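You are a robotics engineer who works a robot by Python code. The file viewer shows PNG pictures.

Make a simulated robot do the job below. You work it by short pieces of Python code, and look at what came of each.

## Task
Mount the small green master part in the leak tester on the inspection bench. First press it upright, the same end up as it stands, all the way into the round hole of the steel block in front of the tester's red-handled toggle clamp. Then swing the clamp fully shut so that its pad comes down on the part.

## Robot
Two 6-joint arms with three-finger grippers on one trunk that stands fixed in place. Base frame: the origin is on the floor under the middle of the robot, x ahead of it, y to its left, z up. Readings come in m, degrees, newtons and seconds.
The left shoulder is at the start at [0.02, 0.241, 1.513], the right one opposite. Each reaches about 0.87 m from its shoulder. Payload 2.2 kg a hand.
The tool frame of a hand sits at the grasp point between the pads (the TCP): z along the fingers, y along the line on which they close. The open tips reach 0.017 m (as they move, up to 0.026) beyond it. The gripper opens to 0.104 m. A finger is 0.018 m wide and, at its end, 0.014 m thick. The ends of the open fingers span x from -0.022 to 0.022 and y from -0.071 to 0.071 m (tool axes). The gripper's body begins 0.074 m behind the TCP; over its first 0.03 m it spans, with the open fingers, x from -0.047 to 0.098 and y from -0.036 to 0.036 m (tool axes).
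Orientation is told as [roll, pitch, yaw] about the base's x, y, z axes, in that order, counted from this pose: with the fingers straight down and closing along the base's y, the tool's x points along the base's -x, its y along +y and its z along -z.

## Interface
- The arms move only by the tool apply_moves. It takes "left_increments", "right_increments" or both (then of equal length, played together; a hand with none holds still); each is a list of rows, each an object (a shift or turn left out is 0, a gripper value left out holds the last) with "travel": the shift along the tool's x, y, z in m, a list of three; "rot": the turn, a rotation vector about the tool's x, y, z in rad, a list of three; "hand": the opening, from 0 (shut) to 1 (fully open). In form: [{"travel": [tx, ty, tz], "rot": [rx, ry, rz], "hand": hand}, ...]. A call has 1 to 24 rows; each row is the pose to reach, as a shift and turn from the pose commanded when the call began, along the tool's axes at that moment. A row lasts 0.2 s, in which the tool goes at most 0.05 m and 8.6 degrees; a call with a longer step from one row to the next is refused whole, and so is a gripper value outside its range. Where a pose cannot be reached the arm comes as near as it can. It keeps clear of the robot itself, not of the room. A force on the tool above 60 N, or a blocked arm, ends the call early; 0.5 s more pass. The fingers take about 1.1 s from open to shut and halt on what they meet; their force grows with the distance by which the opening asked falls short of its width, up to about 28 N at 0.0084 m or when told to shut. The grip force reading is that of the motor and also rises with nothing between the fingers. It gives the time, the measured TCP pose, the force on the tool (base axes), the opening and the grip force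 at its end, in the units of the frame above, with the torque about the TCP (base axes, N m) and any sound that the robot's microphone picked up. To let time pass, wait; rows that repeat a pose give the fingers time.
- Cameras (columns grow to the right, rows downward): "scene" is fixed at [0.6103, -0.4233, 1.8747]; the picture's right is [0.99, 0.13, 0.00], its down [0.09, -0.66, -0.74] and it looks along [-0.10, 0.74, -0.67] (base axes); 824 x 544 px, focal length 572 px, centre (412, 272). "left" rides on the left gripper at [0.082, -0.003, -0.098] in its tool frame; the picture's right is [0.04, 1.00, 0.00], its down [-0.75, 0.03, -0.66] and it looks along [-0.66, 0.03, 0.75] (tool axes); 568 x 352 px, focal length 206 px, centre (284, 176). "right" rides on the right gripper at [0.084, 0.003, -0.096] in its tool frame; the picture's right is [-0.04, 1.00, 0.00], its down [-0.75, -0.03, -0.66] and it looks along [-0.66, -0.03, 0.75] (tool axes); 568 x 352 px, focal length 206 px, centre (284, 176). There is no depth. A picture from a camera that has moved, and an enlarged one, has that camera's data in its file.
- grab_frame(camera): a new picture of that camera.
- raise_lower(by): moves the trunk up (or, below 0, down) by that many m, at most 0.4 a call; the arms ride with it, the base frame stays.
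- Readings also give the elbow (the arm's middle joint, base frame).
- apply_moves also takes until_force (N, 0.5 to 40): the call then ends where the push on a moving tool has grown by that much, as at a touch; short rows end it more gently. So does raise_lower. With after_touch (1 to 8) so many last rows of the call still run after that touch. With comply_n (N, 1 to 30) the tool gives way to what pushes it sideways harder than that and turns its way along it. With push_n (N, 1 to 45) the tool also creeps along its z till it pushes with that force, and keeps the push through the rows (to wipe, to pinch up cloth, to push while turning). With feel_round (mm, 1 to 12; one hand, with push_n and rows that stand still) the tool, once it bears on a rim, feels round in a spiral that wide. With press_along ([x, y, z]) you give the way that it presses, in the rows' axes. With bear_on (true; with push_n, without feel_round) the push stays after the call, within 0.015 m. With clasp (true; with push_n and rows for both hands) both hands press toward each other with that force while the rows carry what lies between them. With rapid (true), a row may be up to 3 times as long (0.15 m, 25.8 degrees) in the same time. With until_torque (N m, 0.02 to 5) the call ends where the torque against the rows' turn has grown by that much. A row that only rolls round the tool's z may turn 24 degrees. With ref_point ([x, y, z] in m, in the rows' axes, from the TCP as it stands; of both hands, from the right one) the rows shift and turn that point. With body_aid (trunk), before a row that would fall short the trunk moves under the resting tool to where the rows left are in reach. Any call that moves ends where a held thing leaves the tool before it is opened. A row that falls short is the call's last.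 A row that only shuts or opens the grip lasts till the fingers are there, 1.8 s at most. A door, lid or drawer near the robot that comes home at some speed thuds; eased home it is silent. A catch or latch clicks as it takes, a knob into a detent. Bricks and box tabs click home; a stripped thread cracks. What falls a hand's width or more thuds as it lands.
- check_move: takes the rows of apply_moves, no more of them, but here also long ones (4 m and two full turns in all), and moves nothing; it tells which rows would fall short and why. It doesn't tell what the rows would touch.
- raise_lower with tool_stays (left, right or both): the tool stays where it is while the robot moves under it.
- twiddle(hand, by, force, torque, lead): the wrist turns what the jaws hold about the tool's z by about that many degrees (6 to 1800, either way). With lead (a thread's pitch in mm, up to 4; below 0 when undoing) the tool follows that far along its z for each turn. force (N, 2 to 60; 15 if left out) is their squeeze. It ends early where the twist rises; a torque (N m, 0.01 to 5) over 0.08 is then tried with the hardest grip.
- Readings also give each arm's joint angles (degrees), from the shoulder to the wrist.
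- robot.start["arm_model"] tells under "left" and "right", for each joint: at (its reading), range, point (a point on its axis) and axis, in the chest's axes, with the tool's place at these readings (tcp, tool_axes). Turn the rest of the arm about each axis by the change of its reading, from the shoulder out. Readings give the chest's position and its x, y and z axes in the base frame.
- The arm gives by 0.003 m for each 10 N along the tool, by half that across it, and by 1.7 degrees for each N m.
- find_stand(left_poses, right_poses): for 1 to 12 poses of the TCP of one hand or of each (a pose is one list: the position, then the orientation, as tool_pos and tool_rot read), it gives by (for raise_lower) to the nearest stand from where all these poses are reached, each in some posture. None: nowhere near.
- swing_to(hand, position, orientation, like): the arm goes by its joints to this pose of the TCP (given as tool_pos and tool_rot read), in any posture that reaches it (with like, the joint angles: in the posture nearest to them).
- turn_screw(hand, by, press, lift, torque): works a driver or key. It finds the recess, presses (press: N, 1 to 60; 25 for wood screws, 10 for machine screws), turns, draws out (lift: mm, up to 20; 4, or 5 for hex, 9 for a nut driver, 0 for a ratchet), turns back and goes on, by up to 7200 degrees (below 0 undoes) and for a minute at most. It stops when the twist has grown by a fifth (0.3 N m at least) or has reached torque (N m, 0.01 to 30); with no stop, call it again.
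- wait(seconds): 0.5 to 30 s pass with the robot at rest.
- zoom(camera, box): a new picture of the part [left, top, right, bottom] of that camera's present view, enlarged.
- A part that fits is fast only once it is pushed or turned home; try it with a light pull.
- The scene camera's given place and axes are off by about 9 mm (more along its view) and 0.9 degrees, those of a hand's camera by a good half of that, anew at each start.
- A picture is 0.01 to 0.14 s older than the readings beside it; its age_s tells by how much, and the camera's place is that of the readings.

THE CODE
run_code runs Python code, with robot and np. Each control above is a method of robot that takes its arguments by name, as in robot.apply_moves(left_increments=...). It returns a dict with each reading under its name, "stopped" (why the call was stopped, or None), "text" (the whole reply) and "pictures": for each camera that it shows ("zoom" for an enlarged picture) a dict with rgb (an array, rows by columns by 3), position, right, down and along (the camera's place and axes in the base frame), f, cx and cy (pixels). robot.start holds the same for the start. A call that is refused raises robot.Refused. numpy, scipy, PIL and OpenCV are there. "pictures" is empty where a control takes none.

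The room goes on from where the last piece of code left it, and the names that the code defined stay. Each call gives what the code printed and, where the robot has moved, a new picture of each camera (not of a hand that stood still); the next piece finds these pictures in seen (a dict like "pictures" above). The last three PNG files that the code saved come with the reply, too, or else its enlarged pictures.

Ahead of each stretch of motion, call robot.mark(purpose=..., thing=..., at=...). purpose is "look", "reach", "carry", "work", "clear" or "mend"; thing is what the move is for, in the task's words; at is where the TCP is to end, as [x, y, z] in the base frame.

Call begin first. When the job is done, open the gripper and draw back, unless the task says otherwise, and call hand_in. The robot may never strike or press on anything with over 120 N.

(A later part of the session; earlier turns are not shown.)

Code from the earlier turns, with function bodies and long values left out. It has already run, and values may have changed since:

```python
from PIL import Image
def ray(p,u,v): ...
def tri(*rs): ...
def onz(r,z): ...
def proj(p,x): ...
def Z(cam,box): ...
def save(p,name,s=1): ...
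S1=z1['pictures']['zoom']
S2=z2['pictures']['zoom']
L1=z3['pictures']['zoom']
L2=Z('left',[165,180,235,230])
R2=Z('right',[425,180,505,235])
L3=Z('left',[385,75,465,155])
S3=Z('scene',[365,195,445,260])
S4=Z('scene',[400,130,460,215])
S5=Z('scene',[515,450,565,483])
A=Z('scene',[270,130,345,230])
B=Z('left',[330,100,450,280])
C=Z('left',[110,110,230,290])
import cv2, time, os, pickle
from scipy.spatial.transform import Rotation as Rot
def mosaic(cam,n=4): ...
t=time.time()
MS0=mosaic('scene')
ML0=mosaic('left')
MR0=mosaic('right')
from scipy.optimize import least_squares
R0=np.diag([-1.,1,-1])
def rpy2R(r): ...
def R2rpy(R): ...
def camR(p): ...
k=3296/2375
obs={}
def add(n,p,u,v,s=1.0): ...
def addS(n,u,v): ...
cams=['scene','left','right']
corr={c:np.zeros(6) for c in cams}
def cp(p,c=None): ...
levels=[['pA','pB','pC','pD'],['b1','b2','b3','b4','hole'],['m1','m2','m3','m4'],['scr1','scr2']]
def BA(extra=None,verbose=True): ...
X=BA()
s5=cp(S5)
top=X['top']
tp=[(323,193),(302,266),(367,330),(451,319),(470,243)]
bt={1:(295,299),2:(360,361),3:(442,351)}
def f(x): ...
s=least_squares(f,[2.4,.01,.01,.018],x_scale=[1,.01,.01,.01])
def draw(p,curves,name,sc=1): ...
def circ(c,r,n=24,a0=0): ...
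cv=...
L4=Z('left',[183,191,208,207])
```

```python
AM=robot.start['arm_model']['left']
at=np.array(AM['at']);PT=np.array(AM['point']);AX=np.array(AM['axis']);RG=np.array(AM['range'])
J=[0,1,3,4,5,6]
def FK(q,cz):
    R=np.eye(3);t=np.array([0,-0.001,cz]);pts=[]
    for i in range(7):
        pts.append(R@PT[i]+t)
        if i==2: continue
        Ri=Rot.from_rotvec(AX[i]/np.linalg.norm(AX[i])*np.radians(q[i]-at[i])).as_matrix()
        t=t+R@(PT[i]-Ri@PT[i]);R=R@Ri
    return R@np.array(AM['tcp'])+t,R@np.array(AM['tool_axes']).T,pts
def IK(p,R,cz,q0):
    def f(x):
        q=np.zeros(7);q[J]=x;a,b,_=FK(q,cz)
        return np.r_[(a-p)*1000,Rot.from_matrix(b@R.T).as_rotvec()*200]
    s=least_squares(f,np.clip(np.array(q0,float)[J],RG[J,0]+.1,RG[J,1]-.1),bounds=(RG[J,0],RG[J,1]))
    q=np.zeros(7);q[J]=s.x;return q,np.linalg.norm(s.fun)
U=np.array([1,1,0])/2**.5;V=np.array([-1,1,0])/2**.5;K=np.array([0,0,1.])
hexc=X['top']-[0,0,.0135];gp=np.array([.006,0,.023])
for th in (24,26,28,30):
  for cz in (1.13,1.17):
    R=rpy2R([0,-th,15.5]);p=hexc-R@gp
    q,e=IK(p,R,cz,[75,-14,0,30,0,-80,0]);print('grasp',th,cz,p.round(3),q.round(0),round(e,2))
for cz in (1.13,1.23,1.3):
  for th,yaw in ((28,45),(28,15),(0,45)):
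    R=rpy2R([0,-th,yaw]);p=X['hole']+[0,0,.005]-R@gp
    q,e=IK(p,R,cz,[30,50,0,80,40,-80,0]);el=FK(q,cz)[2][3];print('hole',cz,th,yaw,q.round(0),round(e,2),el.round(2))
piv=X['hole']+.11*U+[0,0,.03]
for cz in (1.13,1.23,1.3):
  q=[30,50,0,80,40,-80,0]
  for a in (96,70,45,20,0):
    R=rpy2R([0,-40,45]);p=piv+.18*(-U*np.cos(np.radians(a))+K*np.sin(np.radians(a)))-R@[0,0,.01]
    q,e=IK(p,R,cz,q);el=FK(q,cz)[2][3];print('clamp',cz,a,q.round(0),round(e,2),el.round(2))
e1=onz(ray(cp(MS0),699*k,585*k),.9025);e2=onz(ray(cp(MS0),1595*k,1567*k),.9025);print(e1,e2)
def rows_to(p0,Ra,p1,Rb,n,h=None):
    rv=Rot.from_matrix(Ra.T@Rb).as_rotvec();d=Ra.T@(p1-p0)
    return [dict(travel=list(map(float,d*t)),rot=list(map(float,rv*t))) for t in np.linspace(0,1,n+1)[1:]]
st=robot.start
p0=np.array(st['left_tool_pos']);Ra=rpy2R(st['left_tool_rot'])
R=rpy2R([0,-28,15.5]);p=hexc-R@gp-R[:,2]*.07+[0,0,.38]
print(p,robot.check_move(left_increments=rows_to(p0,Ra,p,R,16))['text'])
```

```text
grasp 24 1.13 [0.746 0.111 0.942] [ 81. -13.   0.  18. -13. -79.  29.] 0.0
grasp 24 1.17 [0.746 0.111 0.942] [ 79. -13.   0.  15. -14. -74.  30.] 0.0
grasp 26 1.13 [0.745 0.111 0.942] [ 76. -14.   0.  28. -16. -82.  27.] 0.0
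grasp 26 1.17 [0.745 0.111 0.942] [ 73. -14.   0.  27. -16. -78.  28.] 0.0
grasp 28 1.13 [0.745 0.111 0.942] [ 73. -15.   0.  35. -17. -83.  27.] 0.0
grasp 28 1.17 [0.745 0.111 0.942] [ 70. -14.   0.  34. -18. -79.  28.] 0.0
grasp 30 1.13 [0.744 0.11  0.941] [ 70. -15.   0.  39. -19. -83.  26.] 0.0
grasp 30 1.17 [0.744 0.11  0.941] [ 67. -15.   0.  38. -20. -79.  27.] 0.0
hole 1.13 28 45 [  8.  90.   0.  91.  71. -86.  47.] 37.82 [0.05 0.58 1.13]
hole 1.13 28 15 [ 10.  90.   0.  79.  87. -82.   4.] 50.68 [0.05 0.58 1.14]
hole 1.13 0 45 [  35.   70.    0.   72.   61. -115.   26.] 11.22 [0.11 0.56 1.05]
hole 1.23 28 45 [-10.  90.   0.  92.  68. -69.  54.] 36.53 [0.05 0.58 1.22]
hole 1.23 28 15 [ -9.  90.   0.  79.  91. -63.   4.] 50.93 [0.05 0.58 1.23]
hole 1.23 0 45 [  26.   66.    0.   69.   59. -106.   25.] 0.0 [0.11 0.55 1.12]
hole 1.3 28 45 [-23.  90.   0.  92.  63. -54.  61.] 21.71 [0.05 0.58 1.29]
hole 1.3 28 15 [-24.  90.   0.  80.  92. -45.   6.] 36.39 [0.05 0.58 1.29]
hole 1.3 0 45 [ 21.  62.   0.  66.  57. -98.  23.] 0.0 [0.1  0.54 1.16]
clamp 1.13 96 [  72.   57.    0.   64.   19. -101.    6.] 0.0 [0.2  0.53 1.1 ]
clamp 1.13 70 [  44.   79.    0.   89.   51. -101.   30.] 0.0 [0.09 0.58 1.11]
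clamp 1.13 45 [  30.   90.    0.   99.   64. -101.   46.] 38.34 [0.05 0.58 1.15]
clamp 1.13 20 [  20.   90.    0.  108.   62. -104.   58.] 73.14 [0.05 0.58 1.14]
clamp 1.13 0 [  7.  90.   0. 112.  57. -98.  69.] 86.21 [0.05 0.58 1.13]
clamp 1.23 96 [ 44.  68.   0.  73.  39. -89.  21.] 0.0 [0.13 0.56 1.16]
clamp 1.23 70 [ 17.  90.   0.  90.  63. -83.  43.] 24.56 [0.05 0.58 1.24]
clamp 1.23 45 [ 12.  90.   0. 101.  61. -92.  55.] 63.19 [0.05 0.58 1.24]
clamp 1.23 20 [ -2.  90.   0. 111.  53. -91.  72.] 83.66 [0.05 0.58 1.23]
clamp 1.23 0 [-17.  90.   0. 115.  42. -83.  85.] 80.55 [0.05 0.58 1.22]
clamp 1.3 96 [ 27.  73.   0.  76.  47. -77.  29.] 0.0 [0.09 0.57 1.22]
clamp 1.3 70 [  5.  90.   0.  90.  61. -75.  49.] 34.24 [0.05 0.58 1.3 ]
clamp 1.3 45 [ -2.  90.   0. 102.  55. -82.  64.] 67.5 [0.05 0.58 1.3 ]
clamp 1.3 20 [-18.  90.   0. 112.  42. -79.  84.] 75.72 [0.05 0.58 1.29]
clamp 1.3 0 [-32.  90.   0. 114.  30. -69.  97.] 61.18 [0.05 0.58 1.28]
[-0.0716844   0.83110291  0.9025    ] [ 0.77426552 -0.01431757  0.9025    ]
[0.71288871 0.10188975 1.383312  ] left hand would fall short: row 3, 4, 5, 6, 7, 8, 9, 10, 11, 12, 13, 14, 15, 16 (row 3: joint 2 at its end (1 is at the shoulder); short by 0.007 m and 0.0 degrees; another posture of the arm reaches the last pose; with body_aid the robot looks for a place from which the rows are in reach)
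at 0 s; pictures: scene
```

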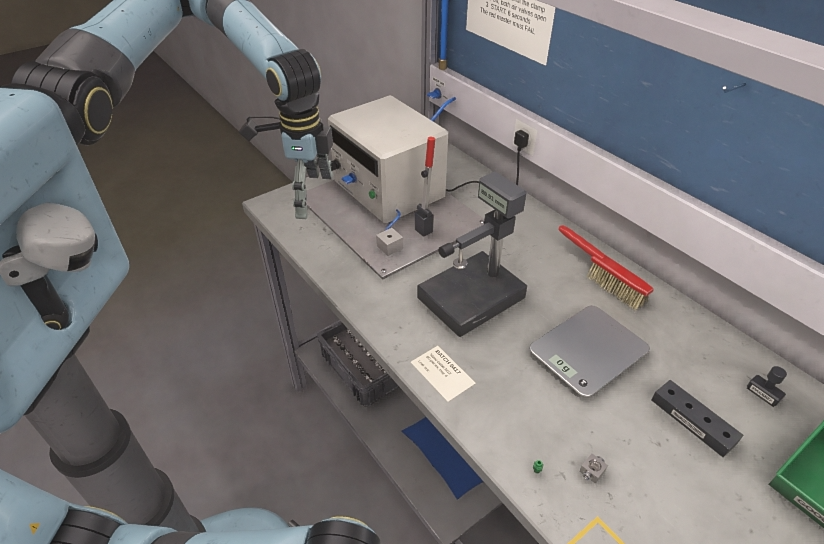

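```python
Rg=rpy2R([0,-26,15.5]);pg=hexc-Rg@gp
pre=pg-Rg[:,2]*.035+[0,0,.03]
hi=pre+[0,0,.35]
q1,e=IK(hi,Rg,1.5122,[75,-14,0,30,0,-80,0]);print(hi,q1.round(1),e)
for t in np.linspace(0,1,11):
    a,b,pts=FK(at+(q1-at)*t,1.5122);print(a.round(2),R2rpy(b).round(0),pts[3].round(2),pts[5].round(2))
for cz in (1.38,1.42,1.46):
  for th,yaw in ((26,45),(26,60),(26,75),(0,45),(0,75)):
    R=rpy2R([0,-th,yaw])
    for dz in (.005,.08):
      p=X['hole']+[0,0,dz]-R@gp
      q,e=IK(p,R,cz,[30,50,0,80,40,-80,0]);print('hole',cz,th,yaw,dz,q.round(0),round(e,2))
  q=[30,50,0,80,40,-80,0]
  for a in (96,70,45,20,0):
    R=rpy2R([0,-20,45]);p=piv+.175*(-U*np.cos(np.radians(a))+K*np.sin(np.radians(a)))-R@[0,0,.012]
    q,e=IK(p,R,cz,q);print('clamp',cz,a,q.round(0),round(e,2))
```

```text
[0.73055245 0.10678834 1.35314133] [ 73.4 -15.1   0.   39.3 -16.6 -89.9  25.7] 7.897193337654959e-13
[0.31 0.39 1.29] [-0. -0. -0.] [0.06 0.58 1.58] [0.31 0.39 1.5 ]
[0.39 0.44 1.31] [ -2. -15.   7.] [0.05 0.58 1.51] [0.33 0.44 1.51]
[0.45 0.48 1.32] [ -6. -25.  17.] [0.06 0.58 1.45] [0.36 0.48 1.51]
[0.5  0.52 1.32] [-12. -31.  28.] [0.09 0.56 1.39] [0.38 0.51 1.5 ]
[0.54 0.54 1.31] [-17. -33.  37.] [0.13 0.52 1.35] [0.42 0.52 1.48]
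[0.59 0.53 1.28] [-20. -31.  44.] [0.18 0.48 1.32] [0.47 0.51 1.46]
[0.64 0.49 1.27] [-21. -28.  46.] [0.23 0.42 1.31] [0.52 0.47 1.44]
[0.68 0.42 1.26] [-19. -26.  43.] [0.28 0.36 1.32] [0.57 0.41 1.44]
[0.72 0.32 1.27] [-15. -24.  37.] [0.32 0.29 1.35] [0.62 0.32 1.46]
[0.74 0.22 1.31] [ -9. -24.  28.] [0.34 0.22 1.4 ] [0.64 0.21 1.5 ]
[0.73 0.11 1.35] [  0. -26.  15.] [0.35 0.15 1.45] [0.64 0.08 1.54]
hole 1.38 26 45 0.005 [-18.  73.   0.  88.  53. -54.  53.] 0.0
hole 1.38 26 45 0.08 [-23.  90.   0.  91.  66. -54.  58.] 17.15
hole 1.38 26 60 0.005 [ -9.  66.   0.  87.  43. -67.  64.] 0.0
hole 1.38 26 60 0.08 [-23.  90.   0.  93.  61. -59.  77.] 3.41
hole 1.38 26 75 0.005 [ -1.  59.   0.  85.  35. -78.  74.] 0.0
hole 1.38 26 75 0.08 [ -4.  72.   0.  92.  46. -81.  80.] 0.0
hole 1.38 0 45 0.005 [ 20.  56.   0.  58.  51. -90.  19.] 0.0
hole 1.38 0 45 0.08 [ 21.  62.   0.  65.  56. -98.  23.] 0.0
hole 1.38 0 75 0.005 [ 19.  56.   0.  58.  51. -90.  49.] 0.0
hole 1.38 0 75 0.08 [ 20.  63.   0.  66.  57. -97.  53.] 0.0
clamp 1.38 96 [ 48.  57.   0.  50.  33. -91.  10.] 0.0
clamp 1.38 70 [ 10.  79.   0.  80.  66. -81.  35.] 0.0
clamp 1.38 45 [-11.  90.   0.  89.  76. -71.  49.] 27.78
clamp 1.38 20 [-23.  90.   0.  96.  70. -63.  60.] 35.57
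clamp 1.38 0 [-34.  90.   0.  97.  64. -49.  67.] 18.84
hole 1.42 26 45 0.005 [-12.  63.   0.  83.  46. -56.  46.] 0.0
hole 1.42 26 45 0.08 [-30.  90.   0.  91.  63. -45.  63.] 2.89
hole 1.42 26 60 0.005 [ -6.  59.   0.  82.  37. -66.  60.] 0.0
hole 1.42 26 60 0.08 [-13.  74.   0.  91.  49. -66.  69.] 0.0
hole 1.42 26 75 0.005 [  1.  54.   0.  80.  29. -75.  71.] 0.0
hole 1.42 26 75 0.08 [ -2.  65.   0.  89.  40. -80.  77.] 0.0
hole 1.42 0 45 0.005 [ 22.  52.   0.  51.  47. -86.  16.] 0.0
hole 1.42 0 45 0.08 [ 20.  59.   0.  62.  54. -94.  21.] 0.0
hole 1.42 0 75 0.005 [ 21.  52.   0.  52.  48. -86.  46.] 0.0
hole 1.42 0 75 0.08 [ 19.  59.   0.  62.  54. -94.  51.] 0.0
clamp 1.42 96 [ 44.  56.   0.  49.  35. -86.  10.] 0.0
clamp 1.42 70 [  7.  76.   0.  79.  63. -78.  35.] 0.0
clamp 1.42 45 [-18.  90.   0.  89.  74. -63.  51.] 20.74
clamp 1.42 20 [-30.  90.   0.  95.  67. -53.  63.] 22.19
clamp 1.42 0 [-36.  85.   0.  96.  58. -44.  67.] 0.0
hole 1.46 26 45 0.005 [ -8.  56.   0.  77.  41. -54.  41.] 0.0
hole 1.46 26 45 0.08 [-17.  72.   0.  87.  52. -54.  52.] 0.0
hole 1.46 26 60 0.005 [ -3.  52.   0.  76.  32. -63.  56.] 0.0
hole 1.46 26 60 0.08 [ -9.  65.   0.  87.  42. -67.  64.] 0.0
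hole 1.46 26 75 0.005 [  3.  48.   0.  74.  25. -71.  69.] 0.0
hole 1.46 26 75 0.08 [ -1.  59.   0.  84.  34. -78.  74.] 0.0
hole 1.46 0 45 0.005 [ 25.  48.   0.  43.  43. -81.  11.] 0.0
hole 1.46 0 45 0.08 [ 20.  55.   0.  57.  50. -90.  18.] 0.0
hole 1.46 0 75 0.005 [ 24.  48.   0.  43.  44. -81.  41.] 0.0
hole 1.46 0 75 0.08 [ 20.  56.   0.  57.  51. -90.  49.] 0.0
clamp 1.46 96 [ 41.  55.   0.  47.  35. -81.  10.] 0.0
clamp 1.46 70 [  7.  71.   0.  77.  59. -75.  34.] 0.0
clamp 1.46 45 [-25.  90.   0.  90.  73. -54.  54.] 9.87
clamp 1.46 20 [-37.  90.   0.  95.  63. -43.  67.] 4.57
clamp 1.46 0 [-23.  67.   0.  91.  49. -55.  54.] 0.0
at 0 s; pictures: none, as the robot has not moved
```

```python
s1=cp(S1)
c0=np.array([0.6618,0.5301,1.1526])
o,d=ray(s1,693,257);t=((c0-o)[:2]@d[:2])/(d[:2]@d[:2]);ztop=(o+t*d)[2];print('head top',ztop)
HC=[onz(ray(s1,*uv),ztop) for uv in [(693,257),(752,229),(655,170),(601,194)]];print(np.round(HC,3))
def box(pts,z0,z1):
    pts=np.array(pts);return np.array([(pts@U).min(),(pts@V).min(),z0]),np.array([(pts@U).max(),(pts@V).max(),z1])
H=X['hole']
OB={'head':box(HC,.9,ztop+.008),
    'garm':box([np.array([.536,.468,0])+.018*V,np.array([.536,.468,0])-.018*V+.2*U],1.0,1.12),
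    'tester':box([H+.02*U+.076*V,H+.27*U+.35*V],.9,1.135),
    'lever':box([H+.095*U-.02*V,H+.145*U+.02*V],.9,1.19)}
HP=np.array([[x,y,z] for x in(-.022,.022) for y in(-.075,0,.075) for z in(.02,-.03)]+[[x,y,z] for x in(-.05,.03,.115) for y in(-.04,.04) for z in(-.074,-.13)]+[[x,y,-.21] for x in(-.05,.05) for y in(-.05,.05)])
def clear(p,R,HP=HP):
    w=HP@R.T+p;w=np.c_[w@U,w@V,w[:,2]]
    return {n:round(float(np.linalg.norm(np.maximum(0,np.maximum(a-w,w-b)),axis=1).min()),3) for n,(a,b) in OB.items()}
for back,up,lift in ((.035,.03,.35),(.035,.03,.39),(.05,.05,.39),(.08,.03,.39)):
    h=pg-Rg[:,2]*back+[0,0,up+lift]
    q1,e=IK(h,Rg,1.5122,[75,-14,0,30,0,-80,0])
    cs=[clear(*FK(at+(q1-at)*t,1.5122)[:2]) for t in np.linspace(0,1,41)]
    print(h.round(3),q1.round(0),{n:min(c[n] for c in cs) for n in OB})
```

```text
head top 1.1956661229433752
[[0.659 0.53  1.196]
 [0.696 0.566 1.196]
 [0.633 0.626 1.196]
 [0.598 0.593 1.196]]
[0.731 0.107 1.353] [ 73. -15.   0.  39. -17. -90.  26.] {'head': 0.03, 'garm': 0.093, 'tester': 0.248, 'lever': 0.158}
[0.731 0.107 1.393] [ 78. -15.   0.  37. -15. -92.  26.] {'head': 0.048, 'garm': 0.113, 'tester': 0.252, 'lever': 0.161}
[0.724 0.105 1.427] [ 81. -15.   0.  38. -15. -96.  25.] {'head': 0.061, 'garm': 0.13, 'tester': 0.256, 'lever': 0.167}
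[0.712 0.102 1.434] [  78.  -16.    0.   44.  -16. -100.   24.] {'head': 0.072, 'garm': 0.134, 'tester': 0.258, 'lever': 0.175}
at 0 s; pictures: none, as the robot has not moved
```

```python
h=pg-Rg[:,2]*.05+[0,0,.05+.39]
q1,e=IK(h,Rg,1.5122,[75,-14,0,30,0,-80,0])
robot.mark(purpose='reach',thing='small green master part',at=[float(v) for v in pg.round(4)])
r=robot.swing_to(hand='left',position=[float(v) for v in h],orientation=[0,-26,15.5],like=[float(v) for v in q1])
print(r['text']);rA=r
```

```text
time_s: 4.2
left_tool_pos: [0.7253, 0.1047, 1.4272]
left_tool_rot: [-0.1, -25.8, 15.5]
left_contact_force: [0.5, -0.4, -0.3]
left_wrist_torque: [0.0, 0.02, 0.01]
left_gripper_width: 0.1039
left_grip_force: 0.0
left_joint angles: [80.9, -15.3, 0.0, 37.7, -15.0, -95.8, 25.4]
left_elbow: [0.3559, 0.1523, 1.4893]
right_tool_pos: [0.5153, -0.2417, 1.1174]
right_tool_rot: [0.0, 0.1, 0.0]
right_contact_force: [-0.2, -0.2, 0.4]
right_wrist_torque: [0.01, 0.03, 0.02]
right_gripper_width: 0.104
right_grip_force: 0.1
right_joint angles: [29.1, 0.0, 0.0, 85.0, 0.0, -114.1, 0.0]
right_elbow: [0.2109, -0.24, 1.2269]
trunk travel left (down, up): [-0.705, 0.037]
chest position: [0.0002, -0.0016, 1.5119]
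chest axes: [[1.0, 0.0, -0.0008], [0.0, 1.0, -0.0001], [0.0008, 0.0001, 1.0]]
at 4 s; pictures: scene, left
```

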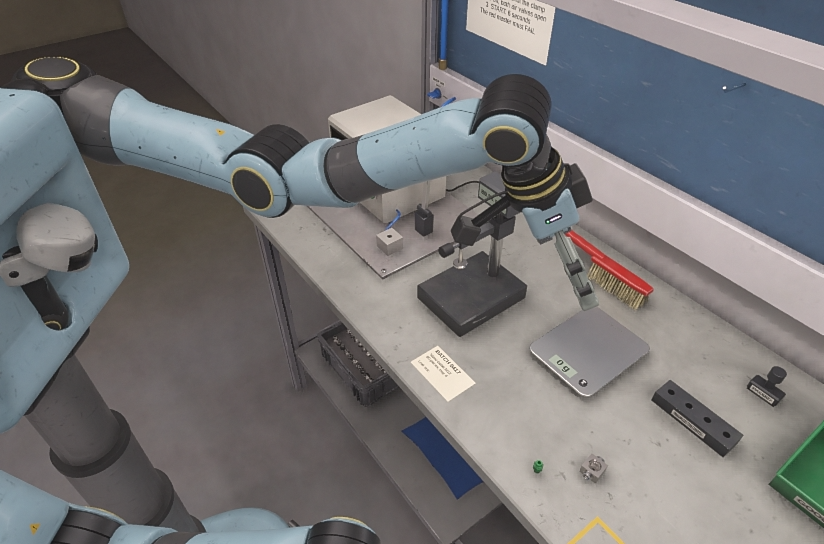

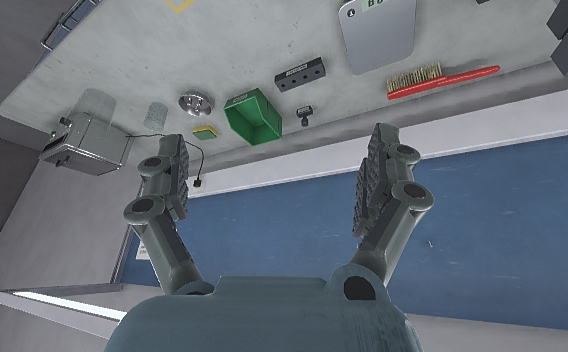

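```python
def Zc(cam,box):
    p=Z(cam,box);p['cam']=cam;return p
ML1=mosaic('left');ML1['cam']='left'
SH1=Zc('scene',[510,200,660,315])
save(ML1,'ML1.png')
r=robot.raise_lower(by=-0.39);print(r['text']);rB=r
ML2=mosaic('left');ML2['cam']='left'
save(ML2,'ML2.png');save(SH1,'SH1.png')
```

```text
time_s: 9.6
left_tool_pos: [0.7242, 0.1044, 1.0363]
left_tool_rot: [-0.1, -25.9, 15.4]
left_contact_force: [-0.6, 0.1, 0.4]
left_wrist_torque: [0.0, 0.01, 0.03]
left_gripper_width: 0.1039
left_grip_force: 0.0
left_joint angles: [80.0, -16.7, 0.0, 53.0, -17.8, -103.8, 22.5]
left_elbow: [0.369, 0.142, 1.0588]
right_tool_pos: [0.5046, -0.242, 0.6969]
right_tool_rot: [0.1, 3.5, 0.0]
right_contact_force: [-0.2, -0.3, 0.4]
right_wrist_torque: [-0.02, 0.01, 0.01]
right_gripper_width: 0.104
right_grip_force: 0.2
right_joint angles: [29.7, 0.1, 0.0, 88.2, 0.0, -115.2, 0.0]
right_elbow: [0.2127, -0.241, 0.8194]
trunk travel left (down, up): [-0.315, 0.427]
chest position: [0.029, -0.0003, 1.1243]
chest axes: [[0.9943, 0.0, -0.107], [0.0, 1.0, 0.0001], [0.107, -0.0001, 0.9943]]
at 10 s; pictures: scene, right, left, SH1.png
```

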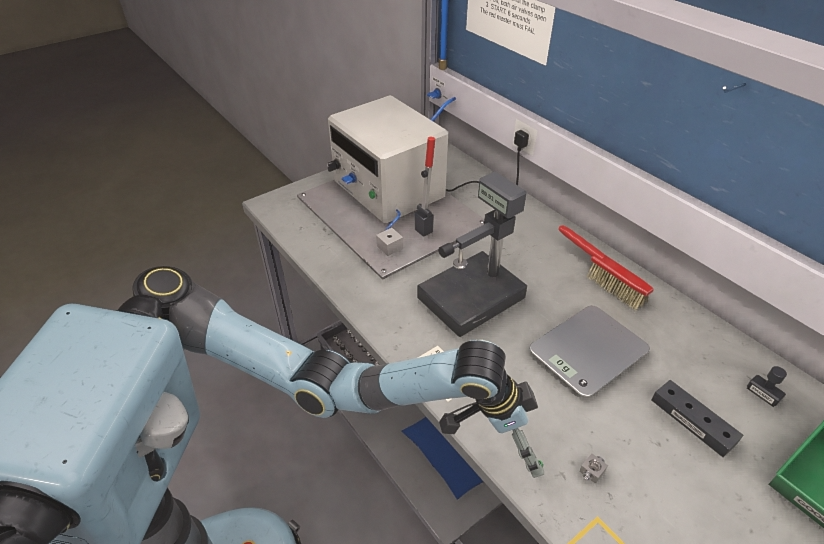

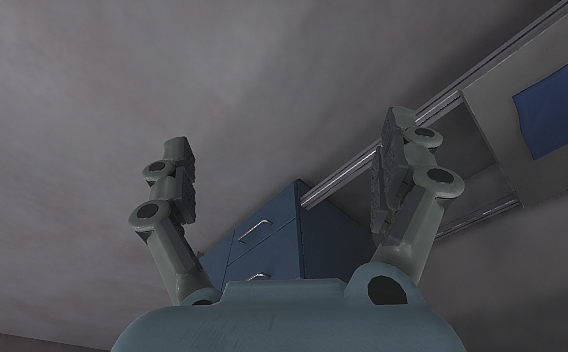

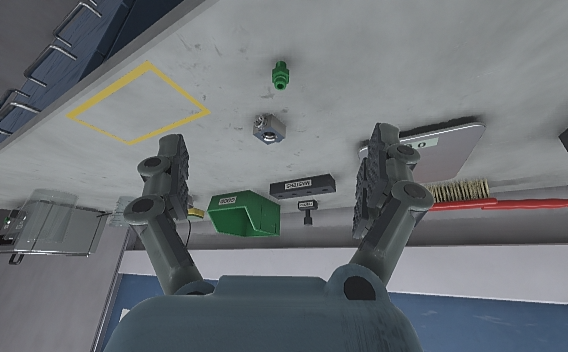

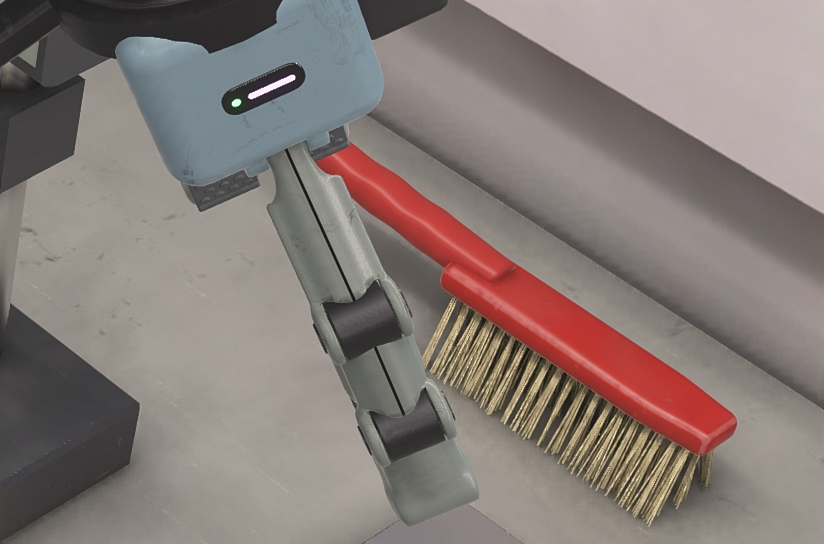

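```python
pc=np.array(rB['left_tool_pos']);Rc=rpy2R(rB['left_tool_rot'])
for th in (0,5,10,13,15,16,17,18,20):
    R=rpy2R([0,-th,15.5]);p=hexc-R@gp
    print(th,robot.find_stand(left_poses=[[*map(float,p),0,-th,15.5]])['text'],'|',robot.check_move(left_increments=rows_to(pc,Rc,p,R,5))['text'])
for th in (0,5,10,13,15):
    R=rpy2R([0,-th,-14.5]);p=hexc-R@[0,0,.023]
    print('corner',th,robot.find_stand(left_poses=[[*map(float,p),0,-th,-14.5]])['text'],'|',robot.check_move(left_increments=rows_to(pc,Rc,p,R,5))['text'])
SH2=Zc('scene',[460,395,597,485])
LP2=Zc('left',[235,45,330,104])
```

```text
0 by: None | left hand would fall short: row 3, 4, 5 (row 3: the arm is stretched; short by 0.013 m and 3.0 degrees; no clear posture reaches the last pose from here; with body_aid the robot looks for a place from which the rows are in reach)
5 by: None | left hand would fall short: row 4, 5 (row 4: the arm is stretched; short by 0.023 m and 5.0 degrees; no clear posture reaches the last pose from here; it does with the tool turned by [8.0, -29.0, 0.0] degrees about the base axes; with body_aid the robot looks for a place from which the rows are in reach)
10 by: None | left hand would fall short: row 4, 5 (row 4: the arm is stretched; short by 0.008 m and 1.0 degrees; no clear posture reaches the last pose from here; it does with the tool turned by [8.0, -29.0, 0.0] degrees about the base axes; with body_aid the robot looks for a place from which the rows are in reach)
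13 by: None | left hand would fall short: row 5 (row 5: the arm is stretched; short by 0.014 m and 2.0 degrees; the last pose is in reach with the trunk moved by -0.1 m; with body_aid the robot looks for a place from which the rows are in reach)
15 by: None | left hand would fall short: row 5 (row 5: the arm is stretched; short by 0.004 m and 0.0 degrees; the last pose is in reach with the trunk moved by -0.05 m; with body_aid the robot looks for a place from which the rows are in reach)
16 by: None | every row is in reach
17 by: None | every row is in reach
18 by: None | every row is in reach
20 by: None | every row is in reach
corner 0 by: None | left hand would fall short: row 3, 4, 5 (row 3: the arm is stretched; short by 0.008 m and 3.0 degrees; no clear posture reaches the last pose from here; it does with the tool turned by [-7.0, -29.0, 0.0] degrees about the base axes; with body_aid the robot looks for a place from which the rows are in reach)
corner 5 by: None | left hand would fall short: row 4, 5 (row 4: the arm is stretched; short by 0.014 m and 5.0 degrees; no clear posture reaches the last pose from here; it does with the tool turned by [-7.0, -29.0, 0.0] degrees about the base axes; with body_aid the robot looks for a place from which the rows are in reach)
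corner 10 by: None | left hand would fall short: row 5 (row 5: the arm is stretched; short by 0.014 m and 5.0 degrees; the last pose is in reach with the trunk moved by -0.1 m; with body_aid the robot looks for a place from which the rows are in reach)
corner 13 by: None | every row is in reach
corner 15 by: None | every row is in reach
at 10 s; pictures: scene, 147_zoom.png, 148_zoom.png
```

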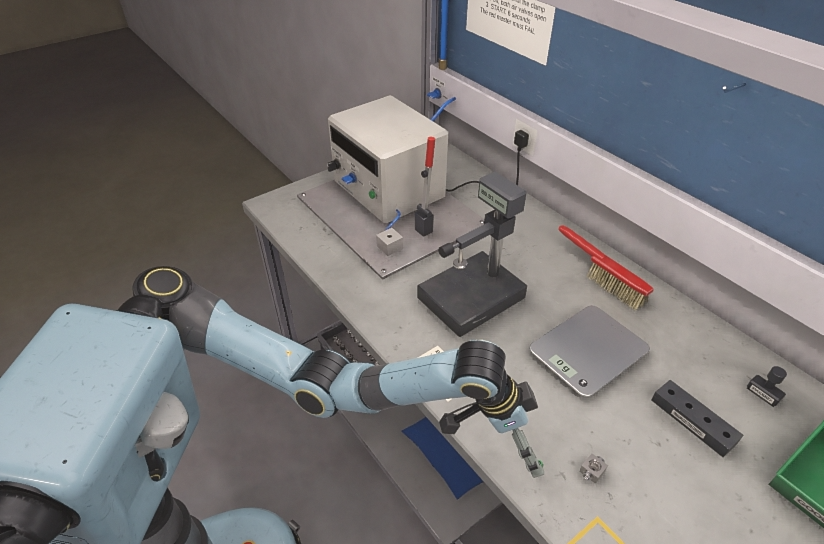

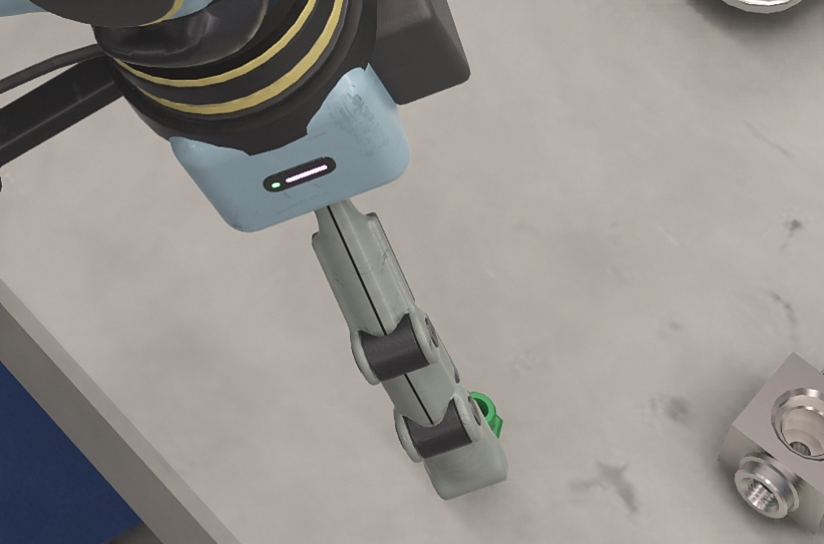

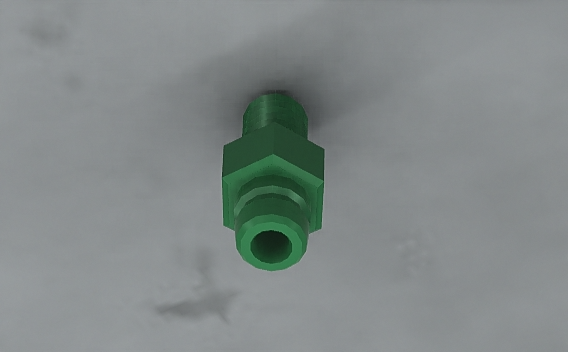

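View /workdir/runs/start0/ML1.png

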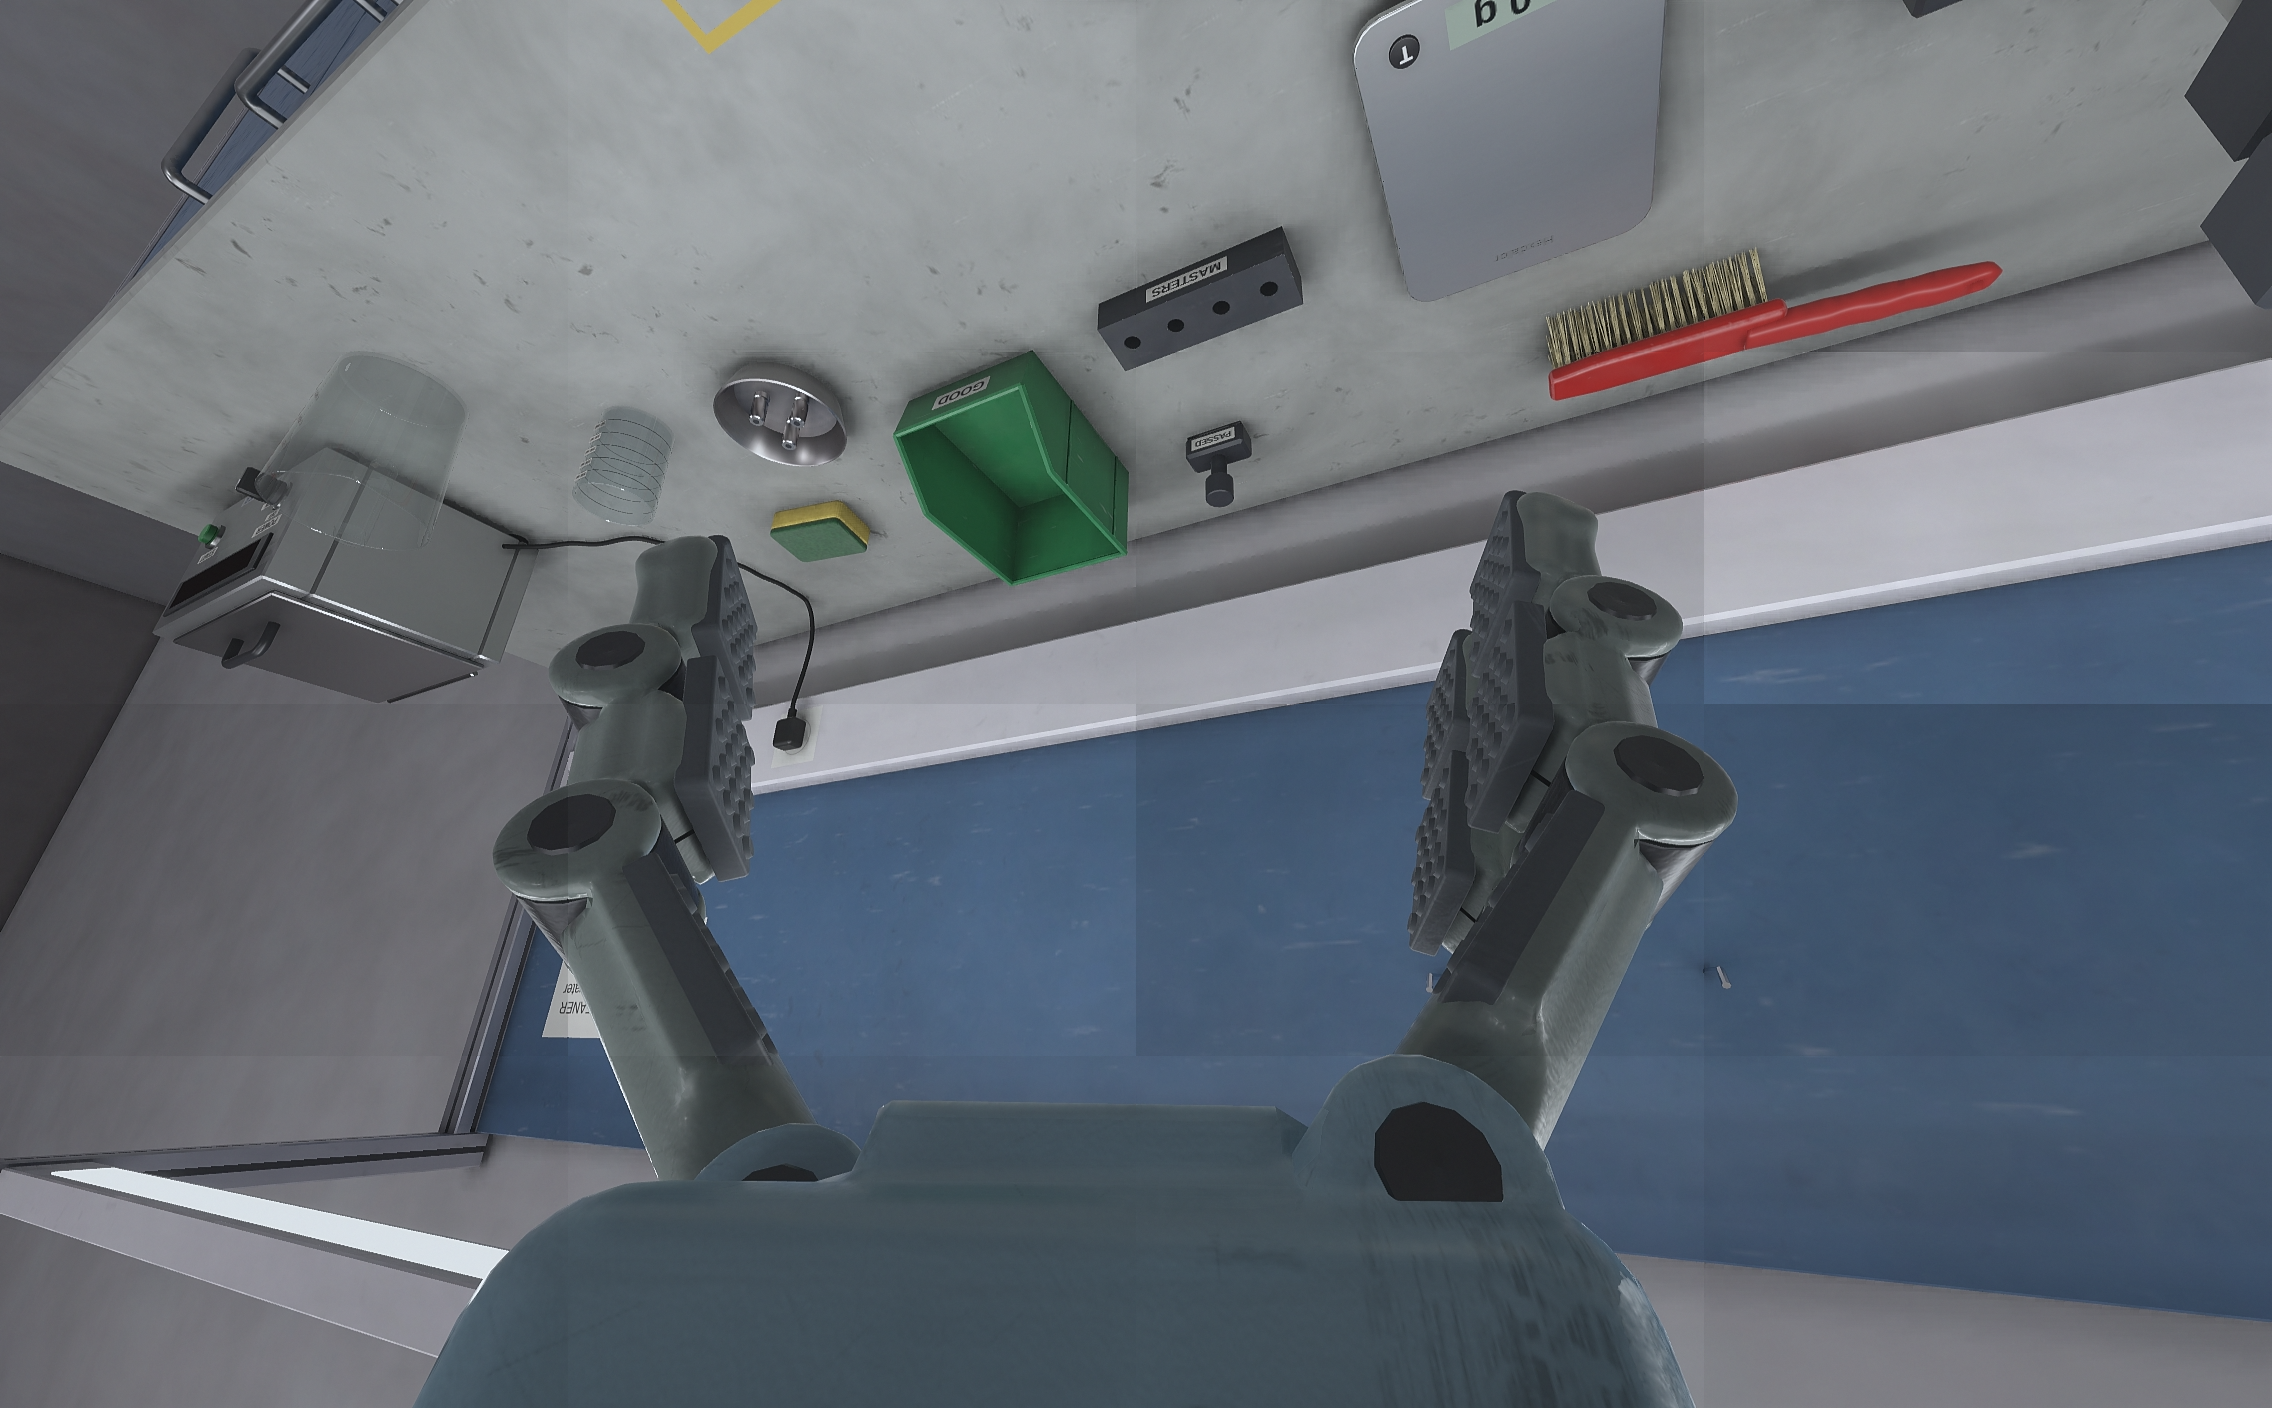

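View /workdir/runs/start0/ML2.png

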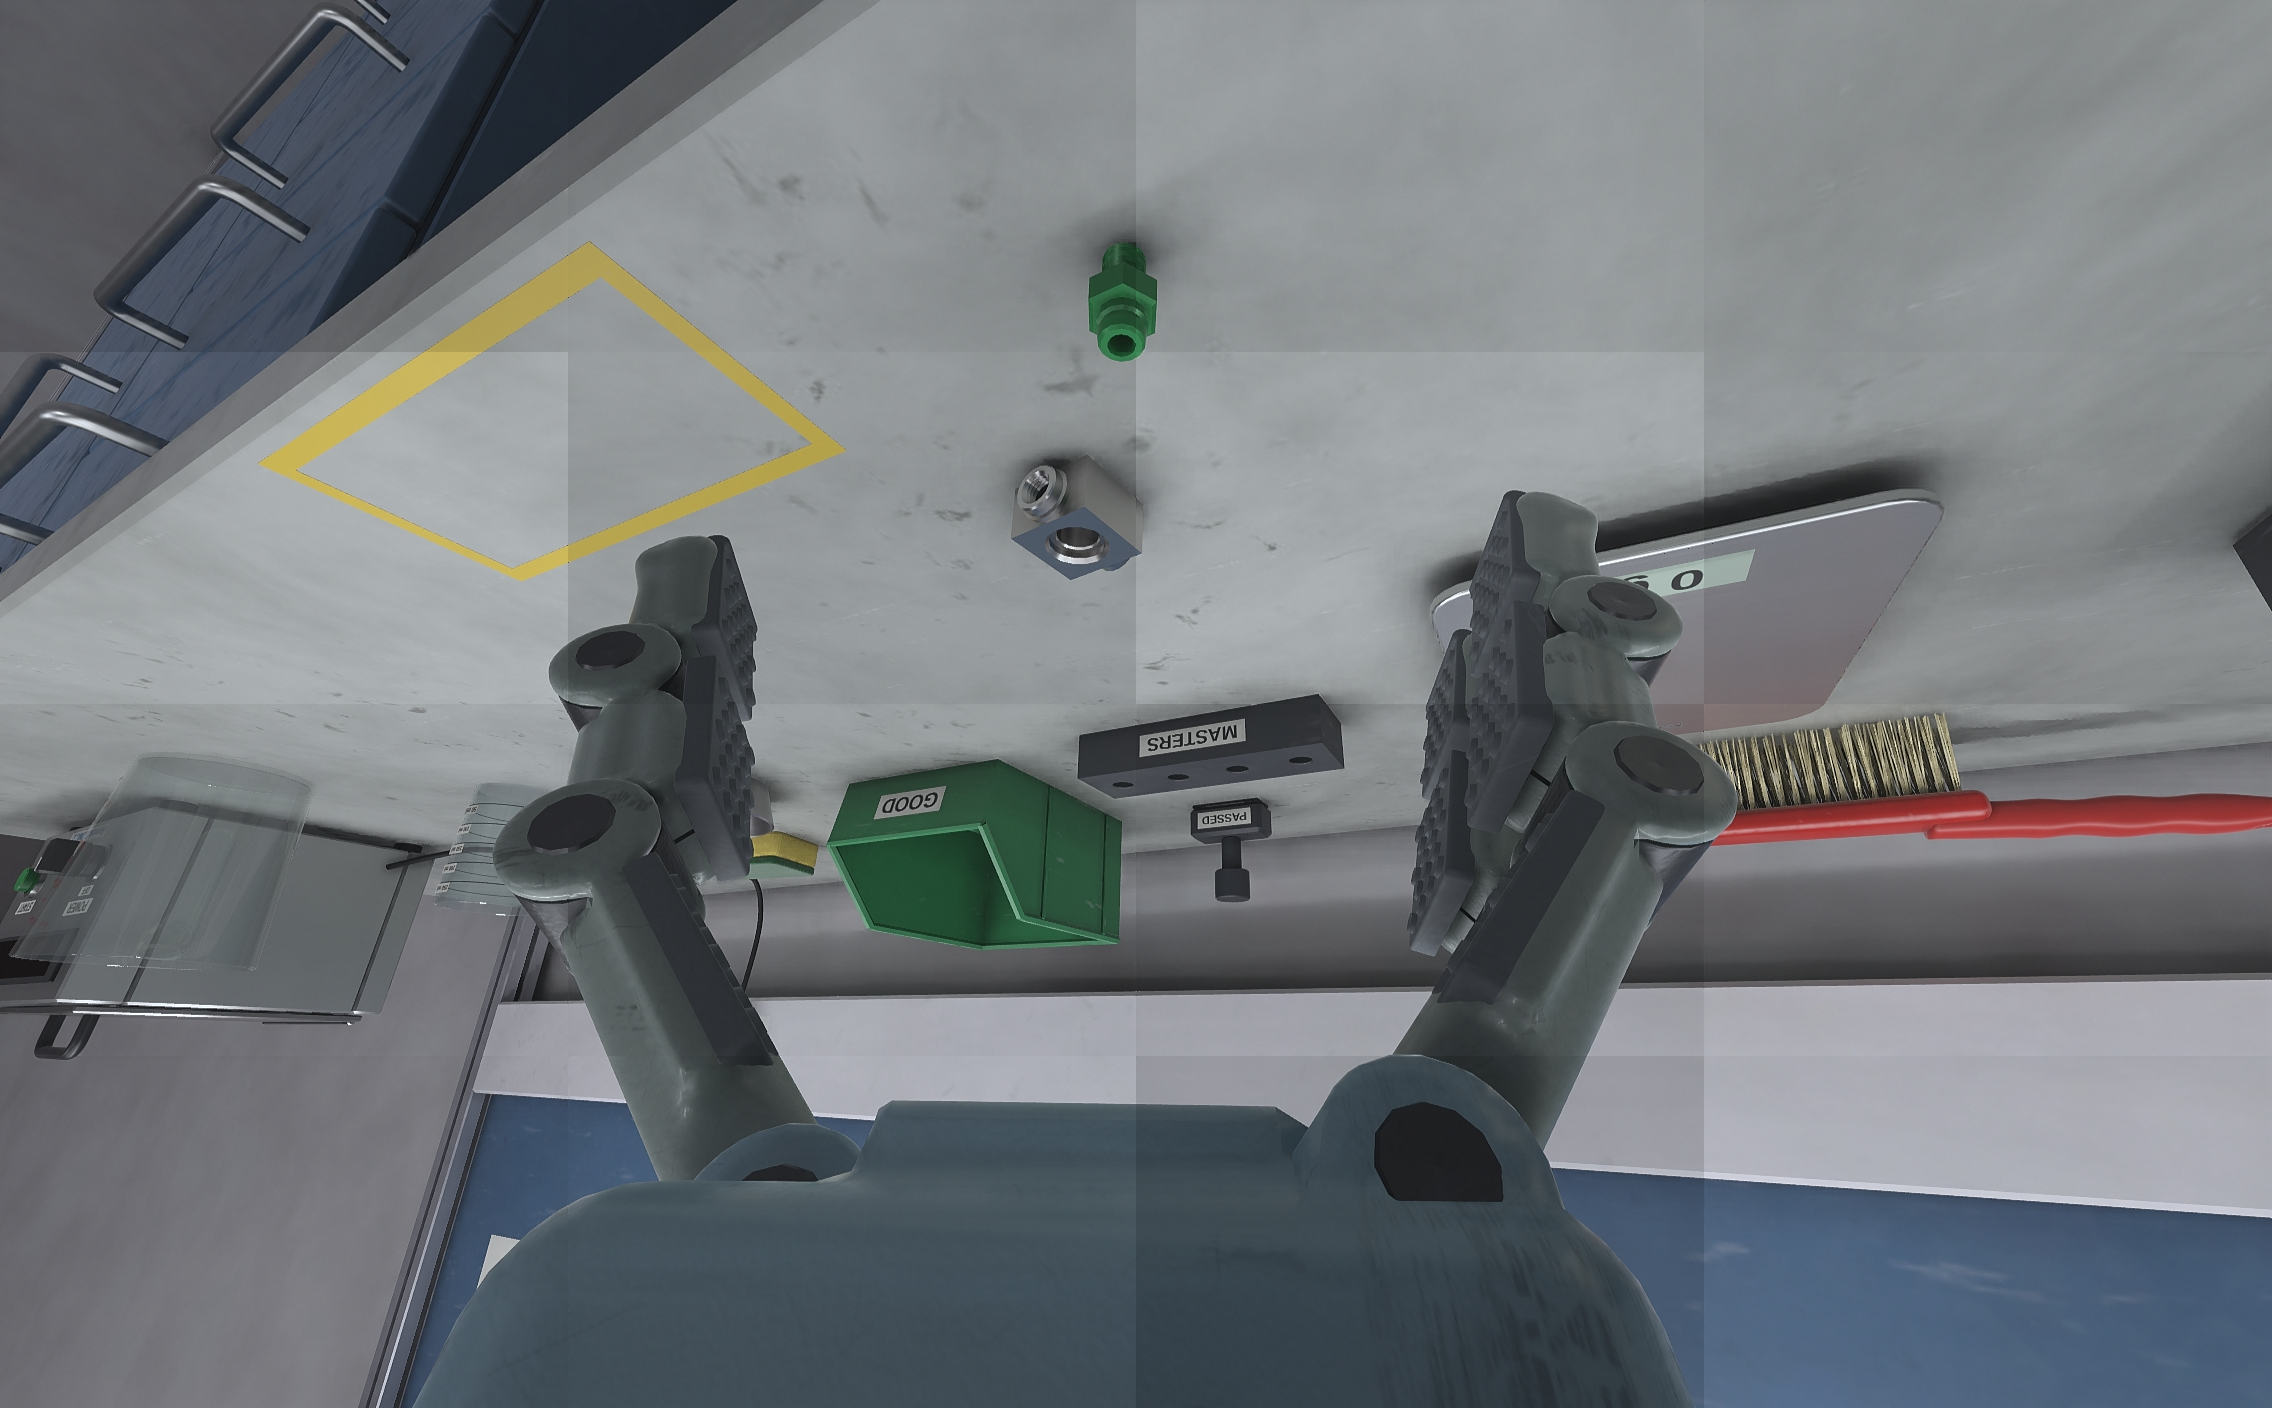

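```python
stops={0:robot.start,1:rA,2:rB}
for p in (L1,L2,L3,L4,ML0,B,C):p['stop']=0
ML1['stop']=1;ML2['stop']=2;LP2['stop']=2
for n,uv in [('T',(1404,52)),('m1',(1269,289)),('m2',(1221,307.5)),('m3',(1176,325.5)),('m4',(1132,342.5)),('y1',(709,54)),('y2',(712,35))]: add(n,ML1,*uv)
for n,uv in [('m1',(1301,760)),('m2',(1237,768.5)),('m3',(1178,777)),('m4',(1123,784.5)),('y1',(846,450)),('y2',(813,443.5)),('metal',(1078,545))]: add(n,ML2,*uv)
addS('y1',1721,1488);addS('y2',1723,1507)
add('top',LP2,271,246.5)
add('y3',ML2,521,581);add('y3',MR0,1362,995);add('y4',ML2,258,463);add('y4',MR0,1283,949)
for n,s_,l in [('c1',(584,166),(1142,552)),('c2',(685,243),(1072,579)),('c3',(620,321),(1011,539)),('c4',(518,243),(1083,507))]:
    add(n,S2,*s_,2);add(n,ML2,*l)
# points that ride on the hand: name, picture, stop, u, v
hobs=[('led',A,0,335,99),('led',SH1,1,236,103),('led',SH2,2,276,185)]
midl=[(A,0,363,360),(SH1,1,390,382),(SH2,2,418,400)]
discs=[(610,650),(571,821),(1622,600),(1659,763)]
scorr={}
def toolpose(i,d=None):
    r=stops[i];d=scorr.get(i,np.zeros(6)) if d is None else d
    return np.array(r['left_tool_pos'])+d[:3],Rot.from_rotvec(d[3:]).as_matrix()@rpy2R(r['left_tool_rot'])
def cp(p,c=None,d=None):
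    c=corr[p['cam']] if c is None else c
    if '_R' not in p:p['_R']=camR(p)
    R=p['_R'];q=dict(p);pos=np.array(p['position'])+R@c[:3]
    R=R@Rot.from_rotvec(c[3:6]).as_matrix()
    if p['cam']=='left' and 'stop' in p:
        d=scorr.get(p['stop'],np.zeros(6)) if d is None else d
        t=np.array(stops[p['stop']]['left_tool_pos']);D=Rot.from_rotvec(d[3:]).as_matrix()
        pos=t+d[:3]+D@(pos-t);R=D@R
    q['position']=pos;q['right'],q['down'],q['along']=R.T
    return q
hx=np.array([.01,-.036,-.09, .011,.063,-.008,.063,-.035,.013])
def BA2(show=None):
    global hx
    names=[n for n in obs if len(obs[n])>1];ks=list(stops)
    X0=np.array([tri(*[ray(cp(p),u,v) for p,u,v,s in obs[n]])[0] for n in names])
    o1=18+6*len(ks);o2=o1+9
    def res(x,det=False):
        cs={c:x[6*i:6*i+6] for i,c in enumerate(cams)};ds={s:x[18+6*i:24+6*i] for i,s in enumerate(ks)};h=x[o1:o2]
        X=dict(zip(names,x[o2:].reshape(-1,3)))
        r=[cs['scene']/np.array([.006,.006,.009,.012,.012,.012]),cs['left']/np.array([.003,.003,.004,.005,.005,.005]),cs['right']/np.array([.003,.003,.004,.005,.005,.005])]
        for s in ks:r.append(ds[s]/np.array([.0003]*3+[.001]*3))
        cache={}
        def c_(p):
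            if id(p) not in cache: cache[id(p)]=cp(p,cs[p['cam']],ds.get(p.get('stop')))
            return cache[id(p)]
        for n in names:
            for p,u,v,s in obs[n]:
                e=(proj(c_(p),X[n])-(u,v))/s/.7;r.append(e)
                if det and np.abs(e).max()>2: print('  big',n,p['cam'],p.get('stop'),e.round(1))
        for L in levels:
            z=np.array([X[n][2] for n in L if n in X]);r.append((z-z.mean())/0.0003)
        n0=len(r)
        for n,p,s,u,v in hobs:
            t,R=toolpose(s,ds[s]);r.append((proj(c_(p),t+R@h[:3])-(u,v))/1.)
        for p,s,u,v in midl:
            t,R=toolpose(s,ds[s]);o,d=ray(c_(p),u,v);o=R.T@(o-t);d=R.T@d
            r.append([(o+d*(-.07-o[1])/d[1])[0]/.0005])
        t,R=toolpose(2,ds[2])
        for uv,pt in zip(discs,[(h[3],-h[4],h[5]),(h[3],-h[6],h[7]),(h[3]+h[8],h[4],h[5]),(h[3]+h[8],h[6],h[7])]):
            r.append((proj(c_(ML2),t+R@pt)-uv)/2.5)
        r.append([(h[3]-.011)/.002,(h[8]-.013)/.0005])
        if det: print(np.concatenate(r[n0:]).round(1))
        return np.concatenate(r)
    x0=np.r_[np.concatenate([corr[c] for c in cams]),np.concatenate([scorr.get(s,np.zeros(6)) for s in ks]),hx,X0.ravel()]
    s=least_squares(res,x0,loss='soft_l1',f_scale=2,x_scale=0.001,max_nfev=30)
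    for i,c in enumerate(cams):corr[c]=s.x[6*i:6*i+6]
    for i,k_ in enumerate(ks):scorr[k_]=s.x[18+6*i:24+6*i]
    hx=s.x[o1:o2]
    sd=np.sqrt(np.diag(np.linalg.inv(s.jac.T@s.jac)))
    X=dict(zip(names,s.x[o2:].reshape(-1,3)))
    res(s.x,True);print('cost',s.cost,'hand',(hx*1e3).round(1))
    for i,c in enumerate(cams):print(c,(corr[c][:3]*1e3).round(1),np.degrees(corr[c][3:]).round(2),(sd[6*i:6*i+3]*1e3).round(1))
    for k_ in ks:print('stop',k_,(scorr[k_][:3]*1e3).round(2),np.degrees(scorr[k_][3:]).round(2))
    for i,n in enumerate(names):
        if show is None or n in show:print(n,X[n].round(4),(sd[o2+3*i:o2+3+3*i]*1e3).round(1))
    return X
levels=[['pA','pB','pC','pD','y1','y2','y3','y4'],['b1','b2','b3','b4','hole'],['m1','m2','m3','m4'],['scr1','scr2'],['c1','c2','c3','c4','metal']]
X=BA2(['top','hole','pA','y1','htop','m1'])
for i,M in enumerate((ML0,ML1,ML2)):
    t,R=toolpose(i,np.zeros(6));print((R.T@(M['position']-t)).round(4),(R.T@M['along']).round(4))
```

```text
big pC left 0 [-0.1  2.1]
  big pD scene None [-2.3 -0.7]
  big T left 1 [-3.7  0.3]
  big m4 left 1 [0.2 2.7]
  big htop scene None [-0.4 -2.3]
  big top scene None [ 2.6 -1.3]
  big top left 0 [2.6 1.8]
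  big top right None [-0.5  3.2]
  big top left 2 [-0.3 10.4]
  big y1 left 1 [ 321.8 -258.4]
  big y1 left 2 [-50.6  36.1]
  big y2 left 1 [ 304. -243.]
  big y2 left 2 [-20.7   9.8]
[ 1.5  0.6 -2.  -0.4  0.2  0.9  3.7 10.7  4.7  1.  -1.1  0.3 -1.2  0.7
  0.7  0.1  0.8 -1.9  1.2]
cost 2842.8536276419586 hand [ 11.9 -29.7 -98.6   7.2  70.2 -10.9  59.7 -42.6  13.6]
scene [ -0.1  -3.2 -11.9] [-0.96 -0.89  0.02] [2.8 2.7 2.5]
left [ 2.8  4.9 -5.4] [ 0.21 -0.09 -0.14] [0.4 2.2 2.1]
right [-3.5 10.1 -1.3] [0.15 0.07 0.35] [2.2 2.4 2.9]
stop 0 [-0.11 -0.43 -0.08] [-0.19 -0.05  0.04]
stop 1 [-0.11  0.02 -0.39] [ 0.2   0.31 -0.27]
stop 2 [-2.92 -4.06  3.03] [-0.13 -0.04  0.15]
pA [0.5425 0.3779 0.9075] [1.9 1.3 3.8]
m1 [1.0147 0.2976 0.9351] [2.9 1.9 4. ]
htop [0.4796 0.7772 1.1883] [1.6 2.  3.4]
hole [0.3855 0.6826 0.9527] [1.8 2.  4.1]
top [0.7545 0.1094 0.9373] [2.1 1.4 3.6]
y1 [0.85   0.0302 0.924 ] [2.8 4.  7.6]
[ 0.0829 -0.0037 -0.0962] [-0.6561  0.0246  0.7544]
[ 0.0834 -0.0022 -0.0963] [-0.6565  0.027   0.7538]
[ 0.0806 -0.001  -0.0974] [-0.6563  0.0261  0.7541]
at 10 s; pictures: none, as the robot has not moved
```

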